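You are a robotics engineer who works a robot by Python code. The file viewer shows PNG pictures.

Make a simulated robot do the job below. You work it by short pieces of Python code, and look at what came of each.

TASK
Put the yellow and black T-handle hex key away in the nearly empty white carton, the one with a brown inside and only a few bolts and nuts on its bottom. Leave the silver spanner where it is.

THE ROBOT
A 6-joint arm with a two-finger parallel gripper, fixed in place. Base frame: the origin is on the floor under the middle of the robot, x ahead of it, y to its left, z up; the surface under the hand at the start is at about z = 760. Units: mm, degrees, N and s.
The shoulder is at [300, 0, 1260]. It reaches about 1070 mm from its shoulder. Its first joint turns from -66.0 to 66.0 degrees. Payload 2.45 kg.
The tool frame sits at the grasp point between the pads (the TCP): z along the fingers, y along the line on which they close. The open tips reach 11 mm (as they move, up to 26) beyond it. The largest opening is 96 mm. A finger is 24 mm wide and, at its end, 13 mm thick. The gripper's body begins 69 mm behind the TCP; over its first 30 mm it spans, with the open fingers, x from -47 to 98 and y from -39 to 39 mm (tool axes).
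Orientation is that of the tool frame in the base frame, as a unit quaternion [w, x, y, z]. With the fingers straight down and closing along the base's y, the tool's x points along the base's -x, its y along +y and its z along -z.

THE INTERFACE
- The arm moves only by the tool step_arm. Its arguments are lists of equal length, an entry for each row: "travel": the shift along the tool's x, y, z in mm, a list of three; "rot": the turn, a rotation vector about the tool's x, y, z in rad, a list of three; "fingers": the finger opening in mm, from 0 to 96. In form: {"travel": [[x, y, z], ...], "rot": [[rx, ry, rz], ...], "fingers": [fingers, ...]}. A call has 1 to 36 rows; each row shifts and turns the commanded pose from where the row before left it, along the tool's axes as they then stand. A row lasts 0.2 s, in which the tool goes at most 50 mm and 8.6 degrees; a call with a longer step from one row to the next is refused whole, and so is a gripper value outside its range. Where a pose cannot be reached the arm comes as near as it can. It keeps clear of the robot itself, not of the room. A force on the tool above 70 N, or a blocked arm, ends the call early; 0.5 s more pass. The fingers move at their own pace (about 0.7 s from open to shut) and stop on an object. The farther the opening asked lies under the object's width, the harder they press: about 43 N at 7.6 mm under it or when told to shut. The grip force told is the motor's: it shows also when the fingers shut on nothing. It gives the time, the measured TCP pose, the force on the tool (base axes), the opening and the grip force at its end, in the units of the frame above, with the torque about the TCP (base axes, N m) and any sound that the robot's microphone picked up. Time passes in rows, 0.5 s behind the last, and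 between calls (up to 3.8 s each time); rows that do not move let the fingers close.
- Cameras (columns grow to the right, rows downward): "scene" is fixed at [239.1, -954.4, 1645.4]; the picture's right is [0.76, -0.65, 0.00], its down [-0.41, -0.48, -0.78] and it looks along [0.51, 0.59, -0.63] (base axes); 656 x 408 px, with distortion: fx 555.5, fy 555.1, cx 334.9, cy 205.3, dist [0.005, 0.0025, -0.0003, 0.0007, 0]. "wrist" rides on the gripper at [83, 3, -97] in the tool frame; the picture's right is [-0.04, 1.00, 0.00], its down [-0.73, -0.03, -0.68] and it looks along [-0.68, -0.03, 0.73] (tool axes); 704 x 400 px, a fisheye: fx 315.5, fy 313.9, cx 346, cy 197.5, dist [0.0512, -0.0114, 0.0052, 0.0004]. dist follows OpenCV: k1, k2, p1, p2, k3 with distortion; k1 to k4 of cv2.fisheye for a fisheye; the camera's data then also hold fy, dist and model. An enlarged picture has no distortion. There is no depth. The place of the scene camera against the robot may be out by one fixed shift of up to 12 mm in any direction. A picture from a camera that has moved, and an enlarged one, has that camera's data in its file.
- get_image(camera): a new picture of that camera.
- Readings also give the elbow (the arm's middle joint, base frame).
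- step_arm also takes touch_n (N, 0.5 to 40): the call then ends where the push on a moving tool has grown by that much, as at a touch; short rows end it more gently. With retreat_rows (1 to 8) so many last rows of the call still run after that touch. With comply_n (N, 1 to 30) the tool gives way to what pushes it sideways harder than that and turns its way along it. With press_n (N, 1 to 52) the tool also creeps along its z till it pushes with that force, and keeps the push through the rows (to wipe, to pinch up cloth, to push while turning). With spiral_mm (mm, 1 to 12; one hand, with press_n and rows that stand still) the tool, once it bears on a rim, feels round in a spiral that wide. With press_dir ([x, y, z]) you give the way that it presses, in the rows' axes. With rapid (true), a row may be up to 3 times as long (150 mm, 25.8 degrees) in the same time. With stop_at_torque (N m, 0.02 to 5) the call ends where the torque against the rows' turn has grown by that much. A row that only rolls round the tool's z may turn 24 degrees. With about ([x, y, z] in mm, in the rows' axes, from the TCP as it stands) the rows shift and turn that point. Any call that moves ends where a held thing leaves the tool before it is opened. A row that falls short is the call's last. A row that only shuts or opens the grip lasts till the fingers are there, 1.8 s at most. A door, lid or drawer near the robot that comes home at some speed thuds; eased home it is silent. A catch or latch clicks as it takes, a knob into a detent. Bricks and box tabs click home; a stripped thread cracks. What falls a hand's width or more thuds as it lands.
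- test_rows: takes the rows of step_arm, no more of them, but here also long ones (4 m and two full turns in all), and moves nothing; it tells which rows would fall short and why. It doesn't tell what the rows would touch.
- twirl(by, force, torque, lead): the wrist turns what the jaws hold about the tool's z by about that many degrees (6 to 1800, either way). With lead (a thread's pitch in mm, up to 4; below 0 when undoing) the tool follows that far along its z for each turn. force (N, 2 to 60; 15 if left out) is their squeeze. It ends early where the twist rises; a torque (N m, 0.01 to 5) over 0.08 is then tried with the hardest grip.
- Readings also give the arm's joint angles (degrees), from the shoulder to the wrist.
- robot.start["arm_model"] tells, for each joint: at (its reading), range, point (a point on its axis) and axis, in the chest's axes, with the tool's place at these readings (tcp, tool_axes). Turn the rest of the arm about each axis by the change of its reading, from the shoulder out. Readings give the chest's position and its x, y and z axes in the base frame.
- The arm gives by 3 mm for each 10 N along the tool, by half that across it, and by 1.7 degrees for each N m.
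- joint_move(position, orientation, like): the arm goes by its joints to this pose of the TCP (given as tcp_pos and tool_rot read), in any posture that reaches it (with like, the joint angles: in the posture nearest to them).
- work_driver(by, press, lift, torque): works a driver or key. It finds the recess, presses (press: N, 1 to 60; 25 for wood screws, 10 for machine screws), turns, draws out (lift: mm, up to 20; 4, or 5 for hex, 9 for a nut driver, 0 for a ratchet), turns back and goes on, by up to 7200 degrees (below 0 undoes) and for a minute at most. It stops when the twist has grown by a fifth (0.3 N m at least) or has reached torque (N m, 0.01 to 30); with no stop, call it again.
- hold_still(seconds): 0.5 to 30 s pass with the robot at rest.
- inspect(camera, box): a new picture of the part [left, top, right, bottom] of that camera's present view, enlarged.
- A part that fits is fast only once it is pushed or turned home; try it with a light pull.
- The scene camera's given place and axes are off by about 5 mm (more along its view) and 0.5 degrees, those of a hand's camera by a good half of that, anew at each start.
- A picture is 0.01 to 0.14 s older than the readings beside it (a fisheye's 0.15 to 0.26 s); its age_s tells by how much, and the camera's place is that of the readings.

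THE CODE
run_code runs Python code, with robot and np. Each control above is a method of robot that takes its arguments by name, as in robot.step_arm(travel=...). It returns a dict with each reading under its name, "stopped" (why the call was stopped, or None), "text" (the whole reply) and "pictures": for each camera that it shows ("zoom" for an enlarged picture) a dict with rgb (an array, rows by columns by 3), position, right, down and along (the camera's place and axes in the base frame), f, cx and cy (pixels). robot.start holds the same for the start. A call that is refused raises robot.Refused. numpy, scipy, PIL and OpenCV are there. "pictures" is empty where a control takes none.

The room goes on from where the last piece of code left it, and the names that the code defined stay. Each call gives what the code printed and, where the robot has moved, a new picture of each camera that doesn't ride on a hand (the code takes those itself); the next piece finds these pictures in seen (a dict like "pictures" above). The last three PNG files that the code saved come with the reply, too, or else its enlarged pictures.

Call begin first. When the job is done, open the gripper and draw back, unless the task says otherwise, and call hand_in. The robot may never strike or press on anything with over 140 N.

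Request:
begin()

```text
The code runs in /workdir/runs/start0.
time: 0.0
tcp_pos: [974.5, -263.2, 882.5]
tool_rot: [-0.002, 0.0, 1.0, 0.001]
contact_force: [0.7, 0.4, -0.6]
ft_torque: [0.0, -0.03, -0.02]
width: 95.9
gripper_force: 0.2
joint angles: [21.4, 45.6, 0.0, 69.4, 0.0, -115.0, -21.4]
elbow: [623.3, -125.4, 977.6]
chest position: [303.0, -0.0, 1257.9]
chest axes: [[1.0, 0.0, -0.002], [0.0, 1.0, 0.0003], [0.002, -0.0003, 1.0]]
at 0 s; pictures: scene
```

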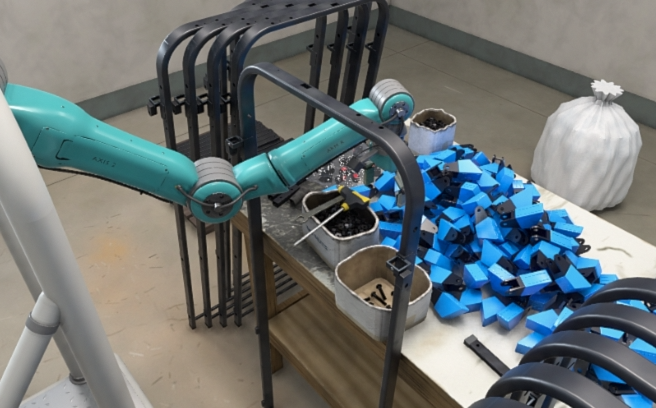

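```python
print(robot.start.keys())
print(robot.start['arm_model'])
from PIL import Image
r=robot.get_image(camera='wrist')
print(r['text'])
p=r['pictures']['wrist']
print({k:v for k,v in p.items() if k!='rgb'})
Image.fromarray(p['rgb']).resize((1408,800),Image.LANCZOS).save('w.png')
r=robot.inspect(camera='scene',box=[270,150,450,350])
z=r['pictures']['zoom']
print({k:v for k,v in z.items() if k!='rgb'},z['rgb'].shape)
Image.fromarray(z['rgb']).save('z1.png')
r=robot.inspect(camera='scene',box=[280,160,400,260])
z=r['pictures']['zoom']
print({k:v for k,v in z.items() if k!='rgb'},z['rgb'].shape)
Image.fromarray(z['rgb']).save('z2.png')
```

```text
dict_keys(['stopped', 'text', 'time', 'tcp_pos', 'tool_rot', 'contact_force', 'ft_torque', 'width', 'gripper_force', 'joint angles', 'elbow', 'chest position', 'chest axes', 'pictures', 'arm_model'])
{'at': [21.39, 45.59, 0.0, 69.44, 0.02, -114.97, -21.37], 'range': [[-64.0, 64.0], [-84.0, 124.0], [0.0, 0.0], [2.0, 147.0], [-164.0, 164.0], [-115.0, 115.0], [-172.0, 172.0]], 'point': [[-2.7, 0.5, 101.0], [-2.5, 0.4, 1.0], [86.5, -34.4, -92.3], [320.9, -126.1, -280.6], [443.6, -174.2, -264.1], [669.9, -262.8, -150.0], [670.1, -262.9, -220.0]], 'axis': [[0.002, -0.0003, -1.0], [-0.3646, -0.9311, -0.0004], [0.0, 0.0, 0.0], [-0.3646, -0.9311, -0.0004], [0.8429, -0.3303, 0.4248], [-0.3645, -0.9312, -0.0007], [0.003, -0.0004, -1.0]], 'slides': [False, False, False, False, False, False, False], 'tcp': [670.6, -262.9, -371.6], 'tool_axes': [[-1.0, 0.0001, -0.003], [0.0001, 1.0, -0.0004], [0.003, -0.0004, -1.0]]}
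taken
{'position': array([ 891.3, -259.5,  982.8]), 'right': array([ 4.140e-02,  9.991e-01, -9.000e-04]), 'down': array([ 0.7338, -0.0298,  0.6788]), 'along': array([ 0.6782, -0.0289, -0.7344]), 'f': 315.5, 'cx': 346.0, 'cy': 197.5, 'fy': 313.9, 'dist': array([ 0.0512, -0.0114,  0.0052,  0.0004]), 'model': 'fisheye', 'age_s': 0.182}
{'position': array([ 239.1, -954.4, 1645.4]), 'right': array([ 0.7619, -0.6477,  0.    ]), 'down': array([-0.4054, -0.4768, -0.7799]), 'along': array([ 0.5052,  0.5942, -0.6259]), 'f': 1142.3, 'cx': 276.4, 'cy': 113.7, 'age_s': 0.05} (412, 656, 3)
{'position': array([ 239.1, -954.4, 1645.4]), 'right': array([ 0.7619, -0.6477,  0.    ]), 'down': array([-0.4054, -0.4768, -0.7799]), 'along': array([ 0.5052,  0.5942, -0.6259]), 'f': 2283.6, 'cx': 307.2, 'cy': 186.3, 'age_s': 0.05} (412, 656, 3)
at 0 s; pictures: w.png, z1.png, z2.png
```

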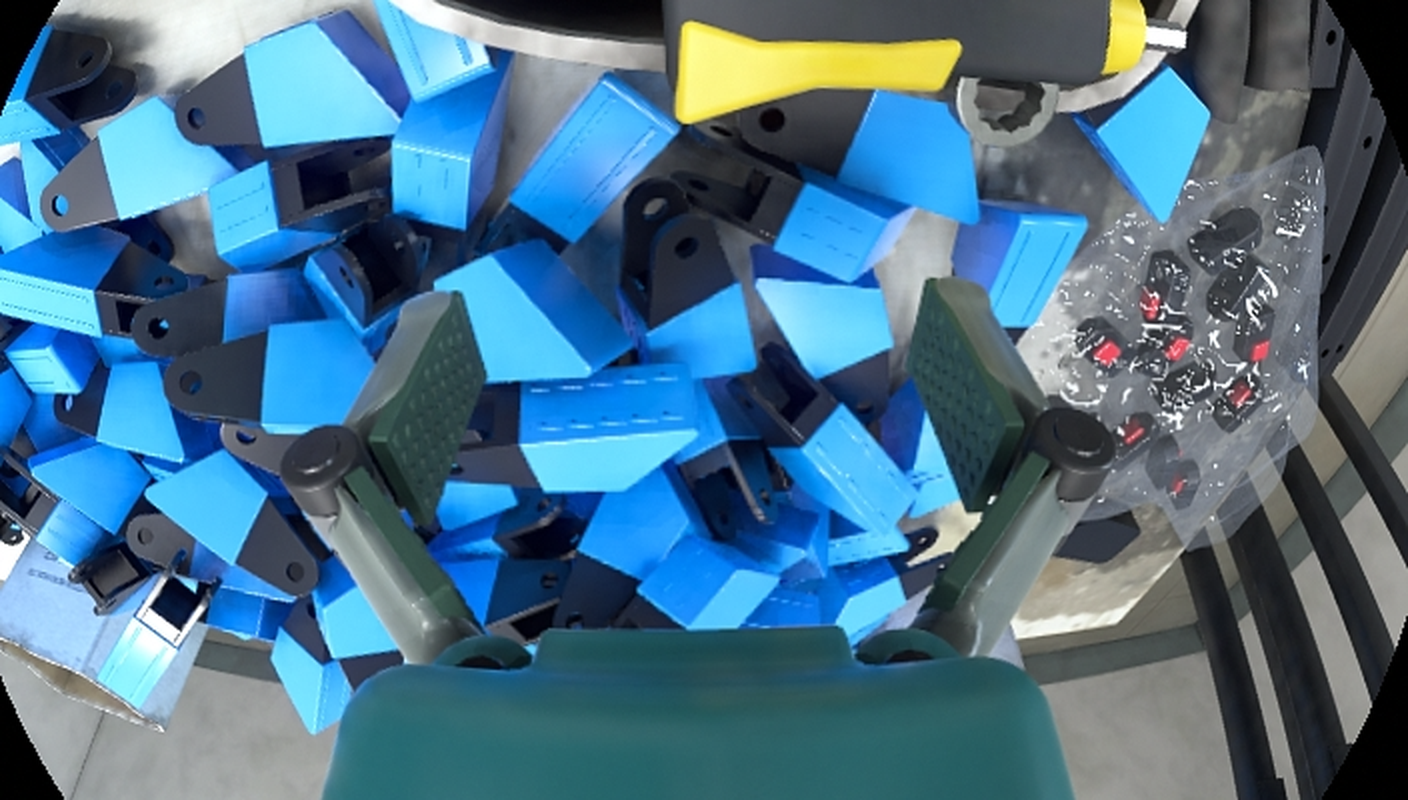

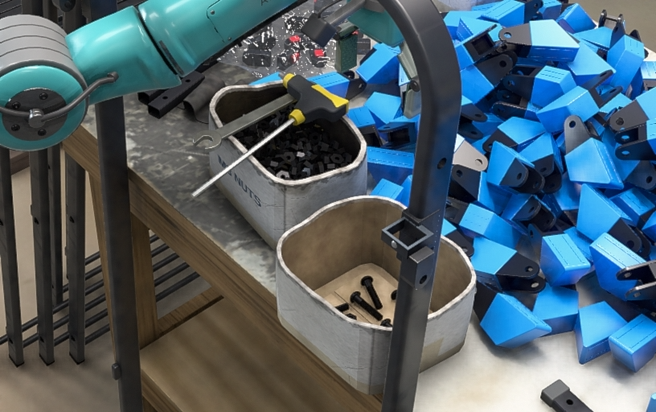

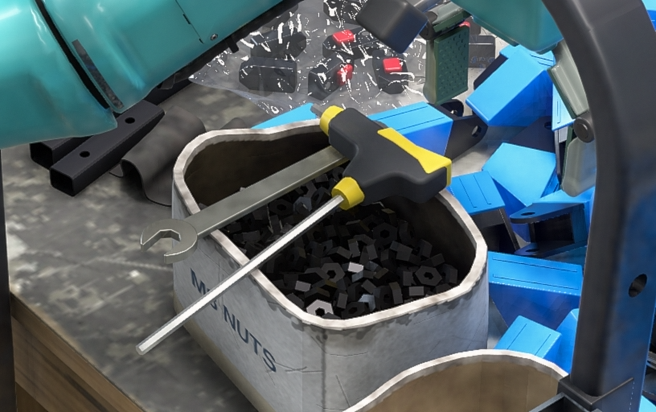

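```python
import cv2
from scipy.spatial.transform import Rotation as Rot
np.set_printoptions(precision=1,suppress=True)
def ray(p,u,v):
    if p.get('model')=='fisheye':
        K=np.array([[p['f'],0,p['cx']],[0,p['fy'],p['cy']],[0,0,1]],float)
        xy=cv2.fisheye.undistortPoints(np.array([[[u,v]]],float),K,np.array(p['dist'],float))[0,0]
    elif 'dist' in p:
        K=np.array([[p['f'],0,p['cx']],[0,p.get('fy',p['f']),p['cy']],[0,0,1]],float)
        xy=cv2.undistortPoints(np.array([[[u,v]]],float),K,np.array(p['dist'],float))[0,0]
    else:
        xy=[(u-p['cx'])/p['f'],(v-p['cy'])/p['f']]
    d=xy[0]*np.array(p['right'])+xy[1]*np.array(p['down'])+np.array(p['along'])
    return np.array(p['position'],float),d/np.linalg.norm(d)
def atz(p,u,v,z):
    o,d=ray(p,u,v); return o+d*(z-o[2])/d[2]
def proj(p,X):
    X=np.atleast_2d(np.array(X,float))-p['position']
    C=np.stack([X@p['right'],X@p['down'],X@p['along']],1)
    K=np.array([[p['f'],0,p['cx']],[0,p.get('fy',p['f']),p['cy']],[0,0,1]],float)
    if p.get('model')=='fisheye':
        return cv2.fisheye.projectPoints(C[:,None,:],np.zeros(3),np.zeros(3),K,np.array(p['dist'],float))[0][:,0]
    return cv2.projectPoints(C,np.zeros(3),np.zeros(3),K,np.array(p.get('dist',np.zeros(5)),float))[0][:,0]
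def tri(obs):
    A=np.zeros((3,3));b=np.zeros(3);R=[]
    for p,u,v in obs:
        o,d=ray(p,u,v);M=np.eye(3)-np.outer(d,d);A+=M;b+=M@o;R.append((o,M))
    X=np.linalg.solve(A,b)
    return X,[float(np.linalg.norm(M@(X-o))) for o,M in R]
def save(p,name,s=2):
    im=Image.fromarray(p['rgb']); im.resize((im.width*s,im.height*s),Image.LANCZOS).save(name)
W0=p; Z2=z
S0=robot.start['pictures']['scene']
print({k:v for k,v in S0.items() if k!='rgb'})
save(S0,'s0.png')
Za=robot.inspect(camera='scene',box=[200,40,460,200])['pictures']['zoom'];save(Za,'za.png')
Zb=robot.inspect(camera='scene',box=[170,250,430,408])['pictures']['zoom'];save(Zb,'zb.png')
print(proj(S0,[[974.5,-263.2,882.5],[623.3,-125.4,977.6],[973,-263,1108]]))
```

```text
{'position': array([ 239.1, -954.4, 1645.4]), 'right': array([ 0.8, -0.6,  0. ]), 'down': array([-0.4, -0.5, -0.8]), 'along': array([ 0.5,  0.6, -0.6]), 'f': 555.5, 'cx': 334.9, 'cy': 205.3, 'fy': 555.1, 'dist': array([ 0.,  0., -0.,  0.,  0.]), 'model': 'radial', 'age_s': 0.05}
[[384.6 190.9]
 [212.1 190.1]
 [390.3 101.9]]
at 0 s; pictures: s0.png, za.png, zb.png
```

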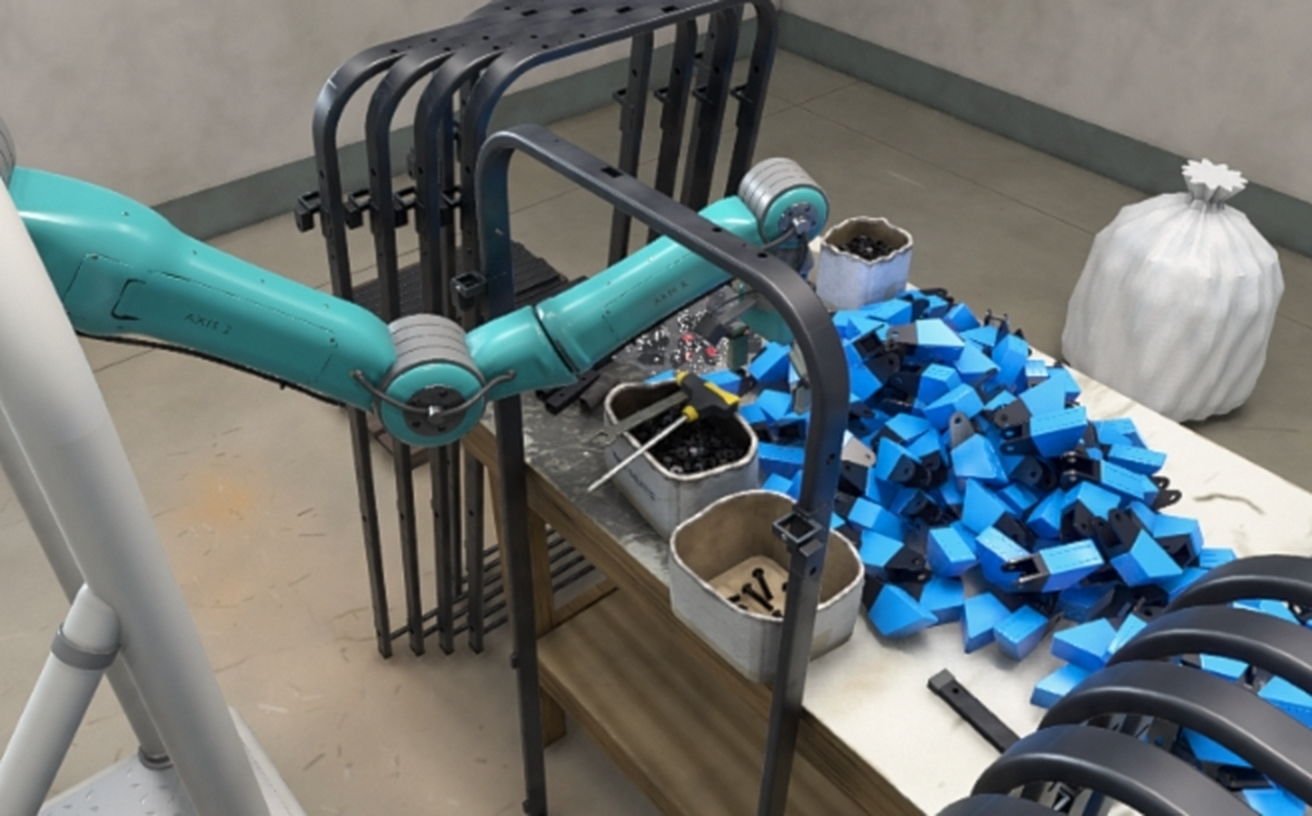

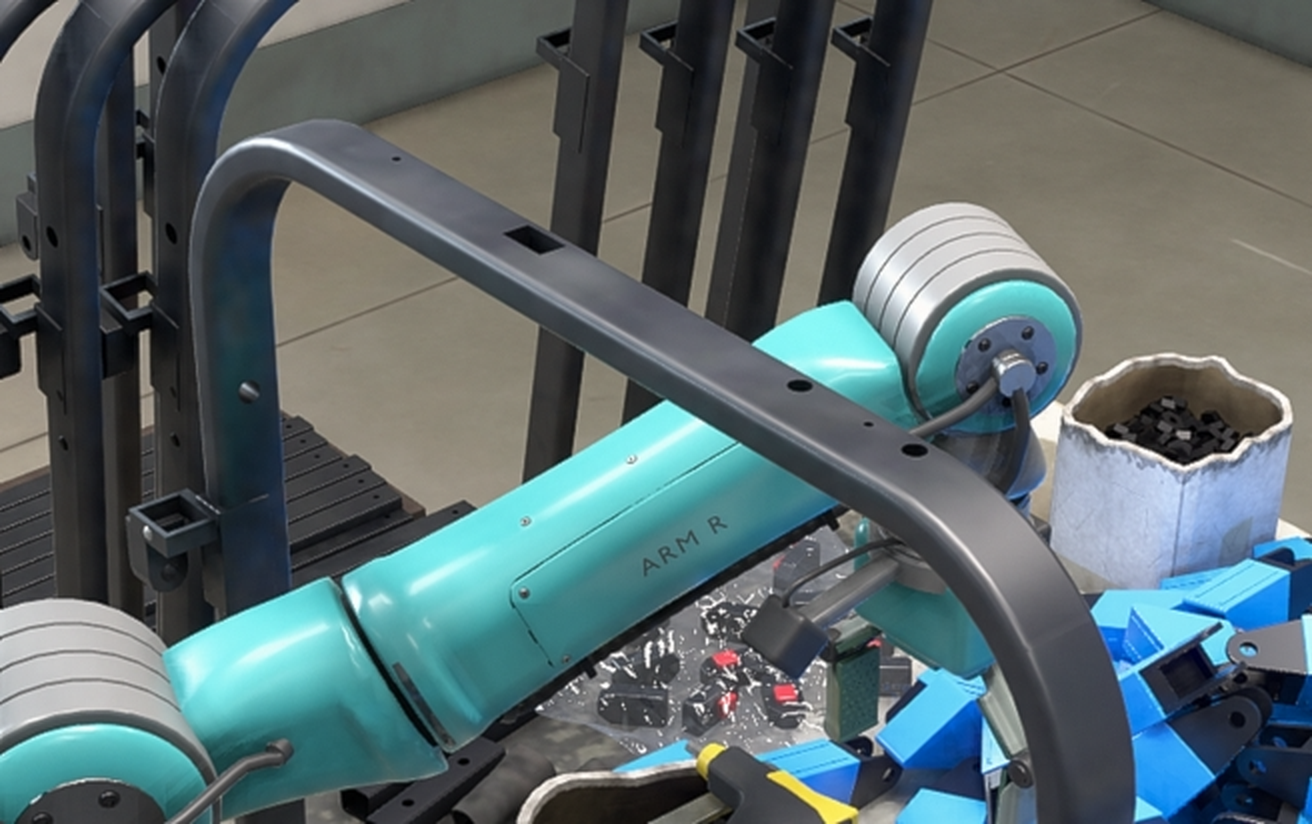

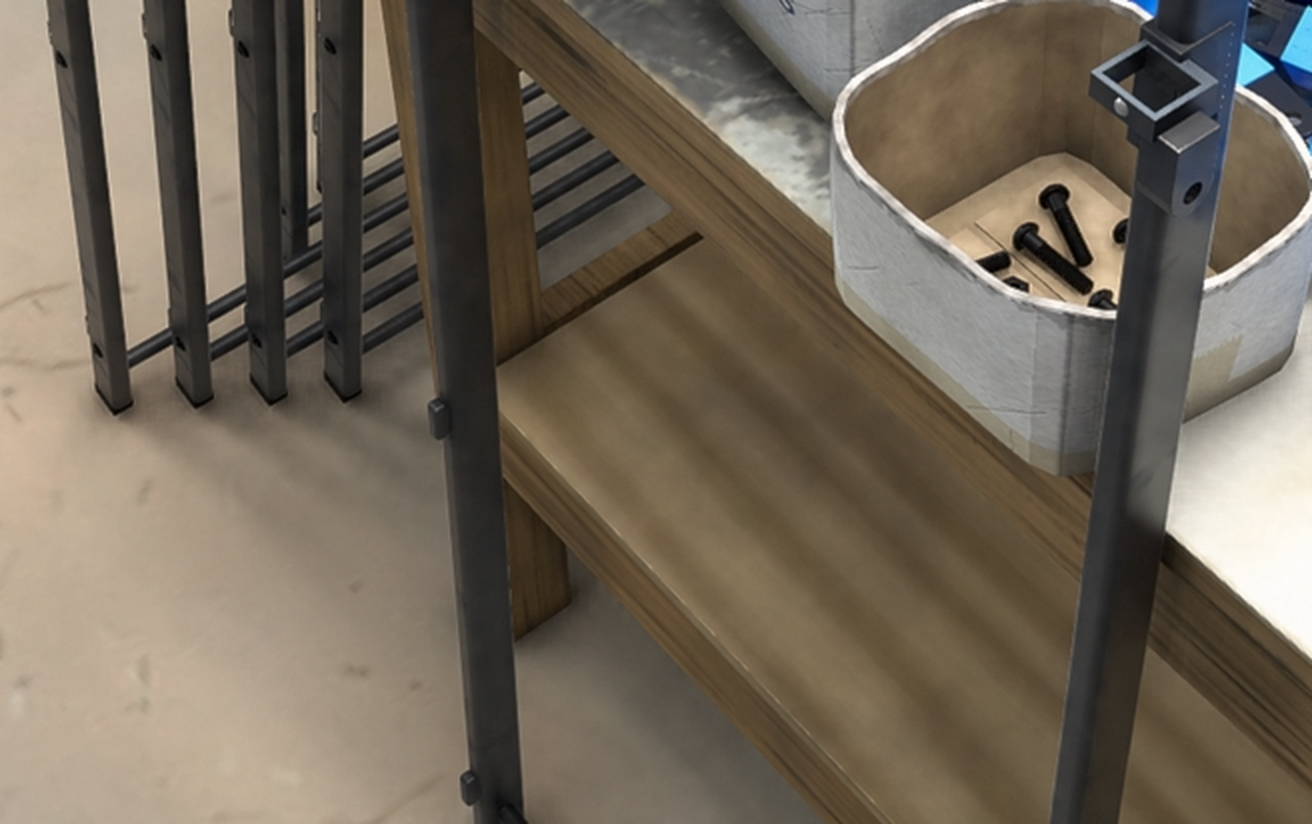

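```python
print('edge',[atz(Zb,u/2,v/2,760) for u,v in [(570,5),(825,230),(1170,535),(1305,655)]])
print('foot left',atz(Zb,500/2,850/2,0),atz(Zb,500/2,820/2,50))
def atx(p,u,v,x):
    o,d=ray(p,u,v); return o+d*(x-o[0])/d[0]
for x in (640,670,700,720):
    print(x,[atx(S0,u/2,v/2,x) for u,v in [(535,810),(510,430),(495,200),(520,135),(640,195),(760,265),(830,380),(810,520),(772,810)]])
for zz in (840,860,880):
    print('rim target',zz,[atz(Zb,u/2,v/2,zz) for u,v in [(838,115),(900,210),(1060,310),(1215,285),(1310,190),(1250,100),(1090,-3),(960,20)]])
print('base target',[atz(Zb,u/2,v/2,760) for u,v in [(838,295),(1060,475),(1185,420),(1285,365)]])
for zz in (840,860,880):
    print('key',zz,[atz(Z2,u,v,zz) for u,v in [(140,350),(340,200),(330,120),(440,175),(165,240),(335,155)]])
```

```text
edge [array([ 758.1, -157.8,  760. ]), array([ 758.2, -339.2,  760. ]), array([ 758.1, -541.5,  760. ]), array([ 757.8, -610.1,  760. ])]
foot left [705.4 -79.3   0. ] [703.  -89.2  50. ]
640 [array([ 640. , -201.4,  284. ]), array([ 640. , -253.7,  985.5]), array([ 640. , -272.2, 1230.8]), array([ 640. , -317. , 1300.8]), array([ 640. , -453.4, 1307.8]), array([ 640. , -563.9, 1306.9]), array([ 640. , -625.3, 1258.4]), array([ 640. , -621.9, 1143.5]), array([ 640. , -615.2,  799.2])]
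670 [array([ 670. , -145. ,  182.1]), array([ 670. , -201.2,  936.1]), array([ 670. , -221.1, 1199.8]), array([ 670. , -269.3, 1275. ]), array([ 670. , -415.9, 1282.5]), array([ 670. , -534.6, 1281.6]), array([ 670. , -600.7, 1229.5]), array([ 670. , -597.1, 1106. ]), array([ 670. , -589.9,  735.9])]
700 [array([700. , -88.7,  80.2]), array([ 700. , -148.8,  886.7]), array([ 700. , -170.1, 1168.7]), array([ 700. , -221.6, 1249.2]), array([ 700. , -378.4, 1257.3]), array([ 700. , -505.4, 1256.2]), array([ 700. , -576.1, 1200.5]), array([ 700. , -572.2, 1068.4]), array([ 700. , -564.5,  672.6])]
720 [array([720. , -51.1,  12.3]), array([ 720. , -113.9,  853.8]), array([ 720. , -136. , 1148.1]), array([ 720. , -189.8, 1232.1]), array([ 720. , -353.4, 1240.4]), array([ 720. , -485.9, 1239.3]), array([ 720. , -559.7, 1181.2]), array([ 720. , -555.6, 1043.4]), array([ 720. , -547.6,  630.4])]
rim target 840 [array([ 755. , -351.2,  840. ]), array([ 740. , -405.7,  840. ]), array([ 752.2, -481.8,  840. ]), array([ 805.1, -510.8,  840. ]), array([ 868.5, -501.2,  840. ]), array([ 886.9, -452.4,  840. ]), array([ 880.4, -367.2,  840. ]), array([ 829.4, -342.2,  840. ])]
rim target 860 [array([ 742.2, -366.2,  860. ]), array([ 727.6, -419.3,  860. ]), array([ 739.5, -493.6,  860. ]), array([ 791. , -521.8,  860. ]), array([ 852.9, -512.5,  860. ]), array([ 870.8, -464.8,  860. ]), array([ 864.5, -381.8,  860. ]), array([ 814.7, -357.4,  860. ])]
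rim target 880 [array([ 729.3, -381.2,  880. ]), array([ 715.1, -432.9,  880. ]), array([ 726.8, -505.3,  880. ]), array([ 777. , -532.8,  880. ]), array([ 837.3, -523.7,  880. ]), array([ 854.8, -477.3,  880. ]), array([ 848.6, -396.4,  880. ]), array([ 800.1, -372.6,  880. ])]
base target [array([ 739.2, -369.9,  760. ]), array([ 745.7, -494.5,  760. ]), array([ 801.6, -507.3,  760. ]), array([ 852.1, -514. ,  760. ])]
key 840 [array([ 735.7, -236.8,  840. ]), array([ 895.2, -211. ,  840. ]), array([ 939.5, -151.2,  840. ]), array([ 953.2, -230.8,  840. ]), array([ 799.4, -175.2,  840. ]), array([ 919.9, -178.3,  840. ])]
key 860 [array([ 723.3, -254.7,  860. ]), array([ 878.9, -229.5,  860. ]), array([ 922.1, -171.2,  860. ]), array([ 935.5, -248.7,  860. ]), array([ 785.5, -194.5,  860. ]), array([ 903. , -197.5,  860. ])]
key 880 [array([ 711. , -272.5,  880. ]), array([ 862.6, -247.9,  880. ]), array([ 904.7, -191.1,  880. ]), array([ 917.7, -266.7,  880. ]), array([ 771.6, -213.9,  880. ]), array([ 886.1, -216.8,  880. ])]
at 0 s; pictures: none, as the robot has not moved
```

```python
from scipy.optimize import least_squares
AM=robot.start['arm_model']
CP=np.array(robot.start['chest position']);CA=np.array(robot.start['chest axes']).T
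q0=np.array(AM['at']);RNG=np.array(AM['range'])
def fk(q):
    R=np.eye(3);t=np.zeros(3);pts=[]
    for i in range(7):
        a=np.array(AM['axis'][i]);P=np.array(AM['point'][i])
        pts.append(CP+CA@(R@P+t))
        if np.linalg.norm(a)<.5: continue
        Ri=Rot.from_rotvec(a/np.linalg.norm(a)*np.radians(q[i]-q0[i])).as_matrix()
        t=R@(P-Ri@P)+t;R=R@Ri
    return CP+CA@(R@np.array(AM['tcp'])+t),CA@R@np.array(AM['tool_axes']).T,np.array(pts)
IDX=[0,1,3,4,5,6]
def ik(P,R,qi=None):
    qi=np.array(q0 if qi is None else qi,float)
    def f(x):
        q=np.zeros(7);q[IDX]=x;p_,R_,_=fk(q)
        return np.r_[p_-P,300*Rot.from_matrix(R_@R.T).as_rotvec()]
    s=least_squares(f,qi[IDX]);q=np.zeros(7);q[IDX]=s.x
    return q,np.abs(s.fun).max()
def q2R(q): return Rot.from_quat([q[1],q[2],q[3],q[0]]).as_matrix()
RD=np.array([[-1,0,0],[0,1,0],[0,0,-1.]])
def ori(yaw,tilt,az):
    # yaw about base z of the down pose, then lean fingers by tilt toward azimuth az
    ax=np.array([np.sin(np.radians(az)),-np.cos(np.radians(az)),0])
    return Rot.from_rotvec(ax*np.radians(tilt)).as_matrix()@Rot.from_euler('z',yaw,degrees=True).as_matrix()@RD
print(fk(q0))
print(ori(0,20,0)[:,2]*100)
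for P in [(974,-263,950),(1000,-263,950),(974,-263,1000),(900,-230,870),(900,-230,950),(800,-430,800),(800,-430,870),(800,-430,950),(850,-470,870),(850,-470,950)]:
    az=np.degrees(np.arctan2(P[1],P[0]-300))
    for t in (0,10,20,30,45):
        q,e=ik(np.array(P,float),ori(0,t,az));pts=fk(q)[2]
        print(P,t,q,round(e,1),'elb',pts[3],'wr',pts[5])
```

```text
(array([ 972.9, -262.8,  884.9]), array([[-1.,  0.,  0.],
       [ 0.,  1., -0.],
       [-0., -0., -1.]]), array([[ 300.5,    0.5, 1358.9],
       [ 300.5,    0.4, 1258.9],
       [ 389.3,  -34.4, 1165.4],
       [ 623.3, -126. ,  976.6],
       [ 746.1, -174.1,  992.9],
       [ 972.6, -262.8, 1106.5],
       [ 972.7, -262.8, 1036.5]]))
[ 34.2   0.  -94. ]
(974, -263, 950) 0 [  21.4   49.5    0.    72.     0.  -121.4  -21.4] 0.0 elb [ 640.4 -132.5 1000.6] wr [ 974.  -263.  1171.6]
(974, -263, 950) 10 [  21.4   44.4    0.    81.5    0.  -115.9  -21.4] 0.0 elb [ 618.  -123.8  969.7] wr [ 938.1 -249.  1168.2]
(974, -263, 950) 20 [  21.4   39.5    0.    89.5    0.  -109.   -21.4] 0.0 elb [ 593.7 -114.3  941.5] wr [ 903.4 -235.4 1158.2]
(974, -263, 950) 30 [  21.4   34.6    0.    96.1    0.  -100.7  -21.4] 0.0 elb [ 567.1 -103.9  915.5] wr [ 870.7 -222.7 1141.9]
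(974, -263, 950) 45 [ 21.4  27.2   0.  103.4   0.  -85.5 -21.4] 0.0 elb [523.6 -86.9 881.4] wr [ 828.  -206.  1106.7]
(1000, -263, 950) 0 [  20.6   52.8    0.    65.2    0.  -118.   -20.6] 0.0 elb [ 655.7 -133.4 1022.6] wr [1000.  -263.  1171.6]
(1000, -263, 950) 10 [  20.6   47.4    0.    75.6    0.  -113.   -20.6] 0.0 elb [ 633.1 -124.9  987.7] wr [ 963.9 -249.5 1168.2]
(1000, -263, 950) 20 [  20.6   42.2    0.    84.2    0.  -106.4  -20.6] 0.0 elb [ 608.9 -115.8  956.8] wr [ 929.  -236.3 1158.2]
(1000, -263, 950) 30 [ 20.6  37.2   0.   91.2   0.  -98.4 -20.6] 0.0 elb [ 582.8 -106.   928.9] wr [ 896.2 -224.  1141.9]
(1000, -263, 950) 45 [ 20.7  29.7   0.   98.8   0.  -83.6 -20.6] 0.0 elb [540.5 -90.  892.7] wr [ 853.3 -207.9 1106.7]
(974, -263, 1000) 0 [  21.4   52.9    0.    73.1    0.  -126.   -21.4] 0.0 elb [ 654.  -137.9 1022.7] wr [ 974.  -263.  1221.6]
(974, -263, 1000) 10 [  21.4   48.1    0.    82.6    0.  -120.7  -21.4] 0.0 elb [ 634.5 -130.2  991.9] wr [ 938.1 -249.  1218.2]
(974, -263, 1000) 20 [  21.4   43.3    0.    90.8    0.  -114.1  -21.4] 0.0 elb [ 612.7 -121.7  963.1] wr [ 903.4 -235.4 1208.2]
(974, -263, 1000) 30 [  21.4   38.5    0.    97.6    0.  -106.1  -21.4] 0.0 elb [ 588.3 -112.2  935.8] wr [ 870.7 -222.7 1191.9]
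(974, -263, 1000) 45 [ 21.4  31.1   0.  105.4   0.  -91.5 -21.4] 0.0 elb [547.1 -96.1 898.7] wr [ 828.  -206.  1156.7]
(900, -230, 870) 0 [  21.    34.6    0.    87.7    0.  -122.2  -21. ] 0.0 elb [ 567.9 -102.4  915.6] wr [ 900.  -230.  1091.6]
(900, -230, 870) 10 [  21.    30.     0.    95.3    0.  -115.3  -21. ] 0.0 elb [541.1 -92.1 893.6] wr [ 864.  -216.2 1088.2]
(900, -230, 870) 20 [  21.    25.2    0.   101.8    0.  -107.   -21. ] 0.0 elb [511.9 -80.9 873.4] wr [ 829.2 -202.9 1078.2]
(900, -230, 870) 30 [ 21.   20.2   0.  107.    0.  -97.3 -21. ] 0.0 elb [480.1 -68.7 855.4] wr [ 796.5 -190.3 1061.9]
(900, -230, 870) 45 [ 21.   12.8   0.  112.2   0.1 -80.  -21. ] 0.0 elb [429.9 -49.4 833.8] wr [ 753.7 -173.9 1026.7]
(900, -230, 950) 0 [  21.    39.9    0.    91.     0.  -131.   -21. ] 0.0 elb [ 596.6 -113.4  943.8] wr [ 900.  -230.  1171.6]
(900, -230, 950) 10 [  21.    35.7    0.    98.7    0.  -124.4  -21. ] 0.0 elb [ 574.  -104.8  921.2] wr [ 864.  -216.2 1168.2]
(900, -230, 950) 20 [  21.    31.2    0.   105.5    0.  -116.7  -21. ] 0.0 elb [548.4 -94.9 899.3] wr [ 829.2 -202.9 1158.2]
(900, -230, 950) 30 [  21.    26.4    0.   111.1    0.  -107.5  -21. ] 0.0 elb [519.5 -83.8 878.3] wr [ 796.5 -190.3 1141.9]
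(900, -230, 950) 45 [ 21.   18.8   0.  117.3   0.1 -91.1 -21. ] 0.0 elb [470.6 -65.  850.6] wr [ 753.7 -173.9 1106.7]
(800, -430, 800) 0 [  40.8   33.3    0.    79.1    0.  -112.4  -40.8] 0.0 elb [ 511.6 -181.5  909.3] wr [ 800.  -430.  1021.6]
(800, -430, 800) 10 [  40.8   28.2    0.    87.2    0.  -105.4  -40.7] 0.0 elb [ 487.3 -160.6  886. ] wr [ 770.8 -404.9 1018.2]
(800, -430, 800) 20 [ 40.8  23.2   0.   93.8   0.  -96.9 -40.8] 0.0 elb [ 461.9 -138.7  865.8] wr [ 742.5 -380.6 1008.2]
(800, -430, 800) 30 [ 40.8  18.2   0.   98.8   0.  -87.  -40.8] 0.0 elb [ 435.5 -116.   848.9] wr [ 716.  -357.8  991.9]
(800, -430, 800) 45 [ 40.8  11.2   0.  103.4   0.1 -69.5 -40.8] 0.0 elb [396.3 -82.2 830.1] wr [ 681.2 -327.8  956.7]
(800, -430, 870) 0 [  40.8   36.6    0.    83.9    0.  -120.6  -40.8] 0.0 elb [ 526.7 -194.5  926.1] wr [ 800.  -430.  1091.6]
(800, -430, 870) 10 [  40.8   31.9    0.    91.9    0.  -113.8  -40.7] 0.0 elb [ 505.  -175.9  902.6] wr [ 770.8 -404.9 1088.2]
(800, -430, 870) 20 [  40.8   27.1    0.    98.6    0.  -105.7  -40.7] 0.0 elb [ 481.6 -155.7  881.1] wr [ 742.5 -380.6 1078.2]
(800, -430, 870) 30 [ 40.8  22.1   0.  104.1   0.  -96.2 -40.7] 0.0 elb [ 456.3 -133.9  861.9] wr [ 716.  -357.8 1061.9]
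(800, -430, 870) 45 [ 40.8  14.8   0.  109.4   0.1 -79.2 -40.8] 0.0 elb [416.4 -99.5 838.8] wr [ 681.2 -327.8 1026.7]
(800, -430, 950) 0 [  40.8   41.8    0.    87.3    0.  -129.1  -40.8] 0.0 elb [ 548.4 -213.2  954.3] wr [ 800.  -430.  1171.6]
(800, -430, 950) 10 [  40.8   37.4    0.    95.3    0.  -122.8  -40.7] 0.0 elb [ 530.1 -197.5  930.3] wr [ 770.8 -404.9 1168.2]
(800, -430, 950) 20 [  40.8   32.9    0.   102.3    0.  -115.2  -40.7] 0.0 elb [ 509.6 -179.8  907.2] wr [ 742.5 -380.6 1158.2]
(800, -430, 950) 30 [  40.8   28.1    0.   108.1    0.  -106.2  -40.7] 0.0 elb [ 486.6 -160.   885.4] wr [ 716.  -357.8 1141.9]
(800, -430, 950) 45 [ 40.8  20.5   0.  114.5   0.1 -90.  -40.7] 0.0 elb [ 447.9 -126.7  856.4] wr [ 681.2 -327.8 1106.7]
(850, -470, 870) 0 [  40.6   45.1    0.    68.1    0.  -113.2  -40.6] 0.0 elb [ 562.1 -223.5  973.7] wr [ 850.  -470.  1091.6]
(850, -470, 870) 10 [  40.6   39.7    0.    77.8    0.  -107.5  -40.6] 0.0 elb [ 540.3 -204.9  942.4] wr [ 820.7 -445.  1088.2]
(850, -470, 870) 20 [  40.6   34.5    0.    85.7    0.  -100.2  -40.6] 0.0 elb [ 517.5 -185.4  915. ] wr [ 792.4 -420.8 1078.2]
(850, -470, 870) 30 [ 40.6  29.4   0.   92.    0.  -91.4 -40.6] 0.0 elb [ 493.6 -165.   891.1] wr [ 765.8 -398.  1061.9]
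(850, -470, 870) 45 [ 40.6  22.1   0.   98.3   0.  -75.5 -40.6] 0.0 elb [ 456.6 -133.3  861.9] wr [ 730.9 -368.2 1026.7]
(850, -470, 950) 0 [  40.6   49.5    0.    71.9    0.  -121.4  -40.6] 0.0 elb [ 577.8 -237.  1000.8] wr [ 850.  -470.  1171.6]
(850, -470, 950) 10 [  40.6   44.5    0.    81.5    0.  -115.9  -40.6] 0.0 elb [ 559.6 -221.4  969.9] wr [ 820.7 -445.  1168.2]
(850, -470, 950) 20 [  40.6   39.5    0.    89.5    0.  -109.   -40.6] 0.0 elb [ 539.7 -204.5  941.6] wr [ 792.4 -420.8 1158.2]
(850, -470, 950) 30 [  40.6   34.6    0.    96.1    0.  -100.7  -40.6] 0.0 elb [ 518.  -185.9  915.6] wr [ 765.8 -398.  1141.9]
(850, -470, 950) 45 [ 40.6  27.2   0.  103.3   0.  -85.5 -40.6] 0.0 elb [ 482.6 -155.6  881.5] wr [ 730.9 -368.2 1106.7]
at 0 s; pictures: none, as the robot has not moved
```

```python
def frame_pts(yl=-89,yr=-540,zt=1205,r=70):
    P=[(yl,z) for z in np.arange(50,zt-r,8)]
    P+=[(yl-r+r*np.cos(a),zt-r+r*np.sin(a)) for a in np.linspace(0,np.pi/2,14)]
    P+=[(y,zt) for y in np.arange(yl-r,yr+r,-8)]
    P+=[(yr+r-r*np.sin(a),zt-r+r*np.cos(a)) for a in np.linspace(0,np.pi/2,14)]
    P+=[(yr,z) for z in np.arange(zt-r,50,-8)]
    P=np.array(P);c=np.c_[701+0.041*P[:,1],P]
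    return np.r_[c+[10,0,0],c-[10,0,0]]
FP=frame_pts();FR=13
def caps(q):
    P,R,pts=fk(q)
    a=np.radians(q[0]);h=np.array([np.sin(a),np.cos(a),0])
    fa=pts[5]-pts[4];fa/=np.linalg.norm(fa)
    h5=np.cross(fa,R[:,2]);h5/=np.linalg.norm(h5)
    return {'upper':(pts[1],pts[3],62),'elbow':(pts[3]-25*h,pts[3]+25*h,62),'fore0':(pts[3],pts[4]-40*fa,50),'fore':(pts[4]-40*fa,pts[5],46),
     'wrist':(pts[5]-20*h5,pts[5]+20*h5,50),'hand':(pts[5],P-R[:,2]*95,48),'cam':(P+R@[40,0,-115],P+R@[88,3,-105],26)}
def segd(X,a,b):
    t=np.clip((X-a)@(b-a)/((b-a)@(b-a)),0,1);return np.linalg.norm(X-(a+t[:,None]*(b-a)),axis=1)
def clear(q):
    d={k:segd(FP,a,b).min()-r-FR for k,(a,b,r) in caps(q).items()}
    k=min(d,key=d.get);return k,round(float(d[k]),1)
def overlay(p,q,name,s=2):
    im=cv2.resize(p['rgb'],None,fx=s,fy=s,interpolation=cv2.INTER_CUBIC).copy()
    for u in proj(p,FP): cv2.circle(im,(int(u[0]*s),int(u[1]*s)),1,(255,0,0),-1)
    for k,(a,b,r) in caps(q).items():
        for t in np.linspace(0,1,5):
            X=a+t*(b-a);u=proj(p,X)[0];cv2.circle(im,(int(u[0]*s),int(u[1]*s)),int(s*r*p['f']/((X-p['position'])@p['along'])),(255,255,0),1)
    Image.fromarray(im).save(name)
overlay(S0,q0,'o.png');print(clear(q0))
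for P in [(974,-263,950),(1000,-280,950),(1000,-300,980),(1020,-330,1000),(900,-230,870),(900,-230,950),(800,-430,800),(800,-430,870),(800,-430,950),(850,-470,870),(850,-470,950)]:
    az=np.degrees(np.arctan2(P[1],P[0]-300))
    for t in (10,20,30):
        q,e=ik(np.array(P,float),ori(0,t,az));print(P,t,q,clear(q))
```

```text
('fore0', 10.8)
(974, -263, 950) 10 [  21.4   44.4    0.    81.5    0.  -115.9  -21.4] ('fore0', 10.8)
(974, -263, 950) 20 [  21.4   39.5    0.    89.5    0.  -109.   -21.4] ('fore0', 14.7)
(974, -263, 950) 30 [  21.4   34.6    0.    96.1    0.  -100.7  -21.4] ('fore', 14.8)
(1000, -280, 950) 10 [  21.9   48.2    0.    74.     0.  -112.2  -21.8] ('fore0', 14.7)
(1000, -280, 950) 20 [  21.9   43.     0.    82.8    0.  -105.7  -21.8] ('fore0', 14.5)
(1000, -280, 950) 30 [ 21.9  37.9   0.   89.9   0.  -97.8 -21.8] ('fore', 18.4)
(1000, -300, 980) 10 [  23.3   51.2    0.    72.8    0.  -114.   -23.2] ('elbow', 12.0)
(1000, -300, 980) 20 [  23.3   45.9    0.    81.9    0.  -107.8  -23.2] ('fore0', 25.2)
(1000, -300, 980) 30 [  23.3   40.8    0.    89.3    0.  -100.1  -23.2] ('fore0', 26.3)
(1020, -330, 1000) 10 [  24.7   56.7    0.    64.6    0.  -111.3  -24.7] ('elbow', 8.3)
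(1020, -330, 1000) 20 [  24.7   51.     0.    74.8    0.  -105.8  -24.7] ('elbow', 19.1)
(1020, -330, 1000) 30 [ 24.7  45.7   0.   83.    0.  -98.7 -24.7] ('elbow', 34.7)
(900, -230, 870) 10 [  21.    30.     0.    95.3    0.  -115.3  -21. ] ('fore', 12.0)
(900, -230, 870) 20 [  21.    25.2    0.   101.8    0.  -107.   -21. ] ('fore', 12.1)
(900, -230, 870) 30 [ 21.   20.2   0.  107.    0.  -97.3 -21. ] ('fore', 12.3)
(900, -230, 950) 10 [  21.    35.7    0.    98.7    0.  -124.4  -21. ] ('fore', 12.5)
(900, -230, 950) 20 [  21.    31.2    0.   105.5    0.  -116.7  -21. ] ('fore', 12.7)
(900, -230, 950) 30 [  21.    26.4    0.   111.1    0.  -107.5  -21. ] ('wrist', 6.5)
(800, -430, 800) 10 [  40.8   28.2    0.    87.2    0.  -105.4  -40.7] ('wrist', 57.1)
(800, -430, 800) 20 [ 40.8  23.2   0.   93.8   0.  -96.9 -40.8] ('hand', 73.2)
(800, -430, 800) 30 [ 40.8  18.2   0.   98.8   0.  -87.  -40.8] ('hand', 81.0)
(800, -430, 870) 10 [  40.8   31.9    0.    91.9    0.  -113.8  -40.7] ('wrist', 53.8)
(800, -430, 870) 20 [  40.8   27.1    0.    98.6    0.  -105.7  -40.7] ('wrist', 63.8)
(800, -430, 870) 30 [ 40.8  22.1   0.  104.1   0.  -96.2 -40.7] ('wrist', 80.5)
(800, -430, 950) 10 [  40.8   37.4    0.    95.3    0.  -122.8  -40.7] ('wrist', -26.2)
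(800, -430, 950) 20 [  40.8   32.9    0.   102.3    0.  -115.2  -40.7] ('wrist', -16.2)
(800, -430, 950) 30 [  40.8   28.1    0.   108.1    0.  -106.2  -40.7] ('wrist', 1.1)
(850, -470, 870) 10 [  40.6   39.7    0.    77.8    0.  -107.5  -40.6] ('wrist', 32.4)
(850, -470, 870) 20 [  40.6   34.5    0.    85.7    0.  -100.2  -40.6] ('wrist', 43.8)
(850, -470, 870) 30 [ 40.6  29.4   0.   92.    0.  -91.4 -40.6] ('hand', 58.4)
(850, -470, 950) 10 [  40.6   44.5    0.    81.5    0.  -115.9  -40.6] ('wrist', -3.0)
(850, -470, 950) 20 [  40.6   39.5    0.    89.5    0.  -109.   -40.6] ('wrist', -12.4)
(850, -470, 950) 30 [  40.6   34.6    0.    96.1    0.  -100.7  -40.6] ('wrist', 0.1)
at 0 s; pictures: o.png
```

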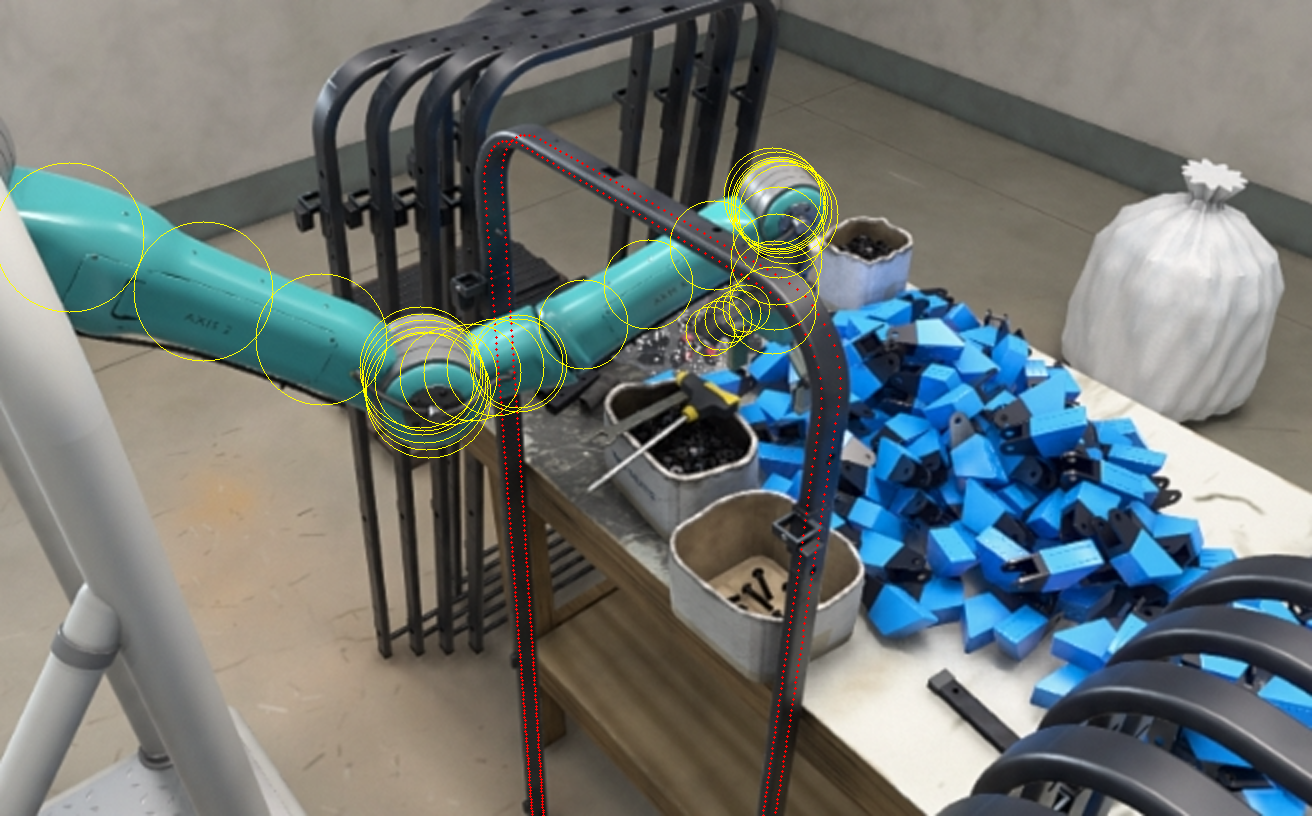

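```python
ST={'r':robot.start}
def cur():
    r=ST['r'];return np.array(r['tcp_pos'],float),q2R(r['tool_rot']),np.array(r['joint angles'],float)
def plan(wps,step=15,dstep=4):
    P,R,q=cur();off=P-fk(q)[0];T=[];W=[];log=[]
    for P1,R1 in wps:
        P1=np.array(P1,float);rv=Rot.from_matrix(R.T@R1).as_rotvec()
        n=int(max(1,np.ceil(np.linalg.norm(P1-P)/step),np.ceil(np.degrees(np.linalg.norm(rv))/dstep)))
        dP=(P1-P)/n
        for i in range(n):
            T.append((R.T@dP).tolist());W.append((rv/n).tolist())
            P=P+dP;R=R@Rot.from_rotvec(rv/n).as_matrix()
            q,e=ik(P-off,R,q)
            lim=np.minimum(q-RNG[:,0],RNG[:,1]-q)[IDX].min()
            log.append((clear(q),round(float(lim),1),q.copy()))
    return T,W,log
def summ(log):
    c=min(log,key=lambda l:l[0][1])
    print('rows',len(log),'minclear',c[0],'endclear',log[-1][0],'minlim',min(l[1] for l in log),'qend',log[-1][2])
def show(r):
    ST['r']=r
    print('stopped',r['stopped'],'| t',r['time'],'pos',r['tcp_pos'],'z',np.round(q2R(r['tool_rot'])[:,2]*100,1),'F',r['contact_force'],'T',r['ft_torque'],'w',r['width'],'gf',r['gripper_force'],'q',r['joint angles'])
    for l in r['text'].split('\n'):
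        if 'sound' in l.lower() or 'hear' in l.lower(): print(l)
def go(wps,f,step=15,dstep=4,minc=8,**kw):
    T,W,log=plan(wps,step,dstep);summ(log)
    assert min(l[0][1] for l in log)>=minc,'clearance'
    assert min(l[1] for l in log)>-0.5,'limit'
    for i in range(0,len(T),36):
        r=robot.step_arm(travel=T[i:i+36],rot=W[i:i+36],fingers=[f]*len(T[i:i+36]),**kw);show(r)
        if r['stopped']: print(r['text']);break
    return r
def wr(name=None,s=2):
    p=robot.get_image(camera='wrist')['pictures']['wrist']
    if name: save(p,name,s)
    return p
r=go([((985,-275,925),ori(0,12,-22)),((985,-320,965),ori(0,20,-25))],96,step=10,dstep=3)
print(r['text'])
W1=wr('w.png')
```

```text
rows 12 minclear ('fore0', 11.8) endclear ('fore0', 39.2) minlim 0.6 qend [  25.1   44.2    0.    83.2    0.1 -107.4  -25.1]
stopped None | t 3.4 pos [984.3, -319.1, 967.6] z [ 31.1 -14.4 -93.9] F [-0.3, 0.3, -0.7] T [-0.04, 0.0, 0.0] w 95.9 gf 0.1 q [25.1, 44.1, 0.0, 83.6, 0.2, -107.5, -25.2]
time: 3.4
tcp_pos: [984.3, -319.1, 967.6]
tool_rot: [0.158, 0.0, 0.985, -0.073]
contact_force: [-0.3, 0.3, -0.7]
ft_torque: [-0.04, 0.0, 0.0]
width: 95.9
gripper_force: 0.1
joint angles: [25.1, 44.1, 0.0, 83.6, 0.2, -107.5, -25.2]
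elbow: [605.2, -141.9, 968.9]
joints allow a turn about the tool's z of: [190.0, -140.0]
chest position: [303.0, -0.1, 1257.9]
chest axes: [[1.0, 0.0, -0.002], [0.0, 1.0, 0.0004], [0.002, -0.0004, 1.0]]
at 3 s; pictures: scene, w.png
```

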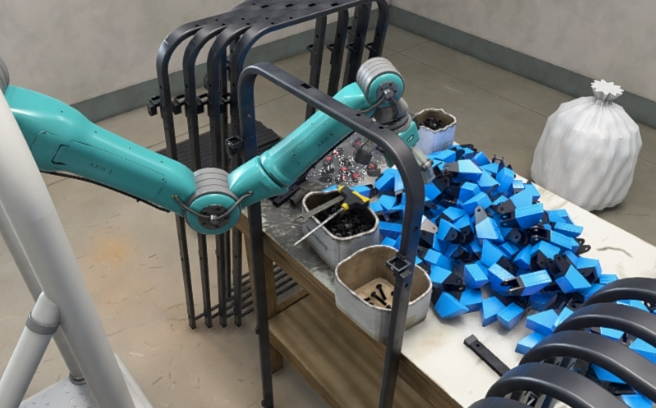

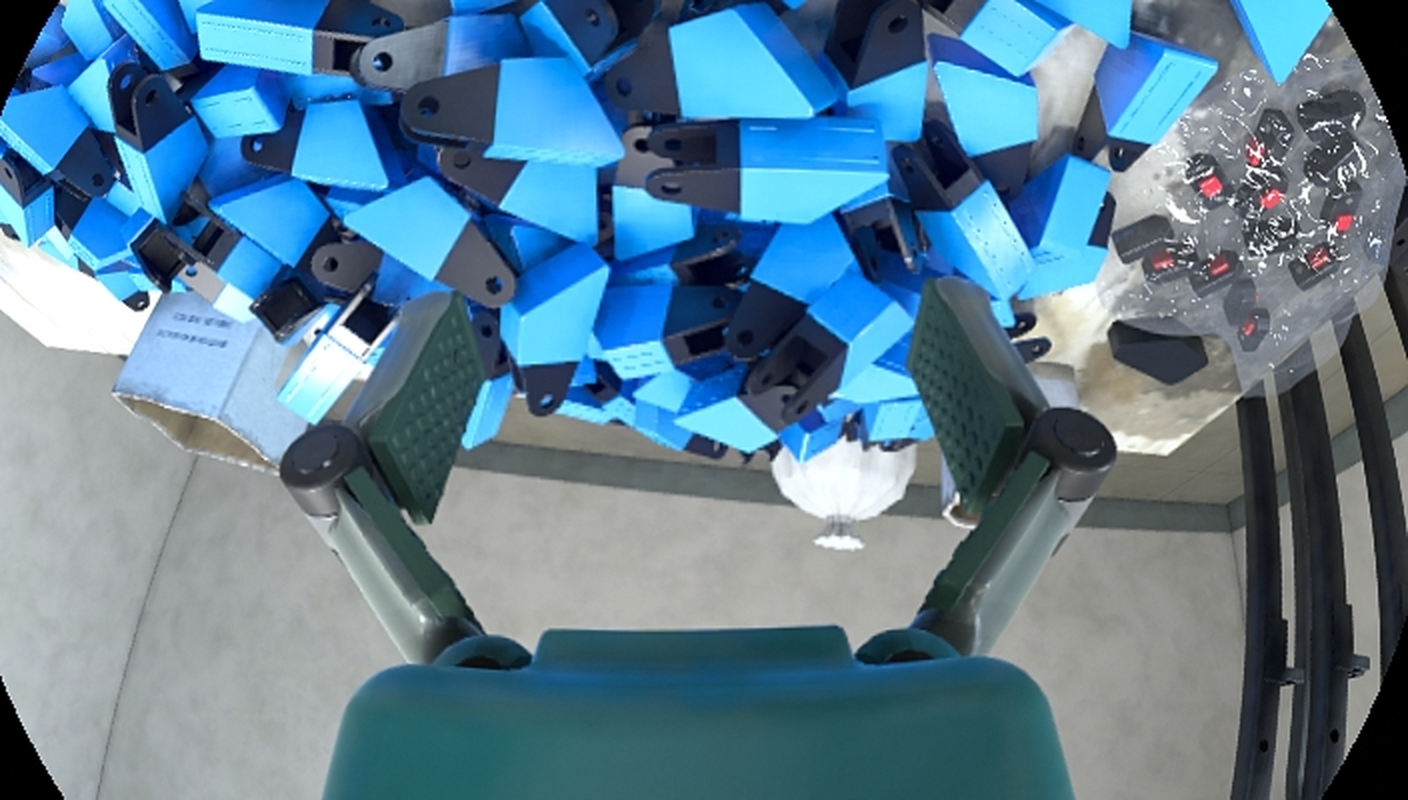

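```python
r=go([((965,-320,965),ori(-90,20,-25))],96,step=10,dstep=8)
W2=wr('w2.png')
r=go([((960,-320,965),ori(-180,20,-25))],96,step=10,dstep=8)
W3=wr('w3.png')
```

```text
rows 12 minclear ('fore0', 39.1) endclear ('fore0', 44.2) minlim 5.7 qend [  25.8   42.1    0.    87.2    0.3 -109.3   64.3]
stopped None | t 6.2 pos [964.4, -321.0, 964.9] z [ 31.  -14.9 -93.9] F [-0.7, 0.3, -0.1] T [0.03, 0.02, -0.02] w 95.9 gf 0.0 q [25.8, 41.9, 0.0, 87.5, 0.1, -109.2, 64.4]
rows 12 minclear ('fore0', 44.0) endclear ('fore0', 45.3) minlim 5.2 qend [  25.9   41.5    0.    88.3    0.3 -109.8  154.2]
stopped None | t 9.0 pos [960.4, -318.9, 965.9] z [ 30.9 -14.2 -94. ] F [-0.6, -0.2, -0.5] T [0.01, 0.03, 0.0] w 95.9 gf 0.0 q [26.0, 41.6, 0.0, 88.2, 0.5, -109.7, 154.1]
at 9 s; pictures: scene, w2.png, w3.png
```

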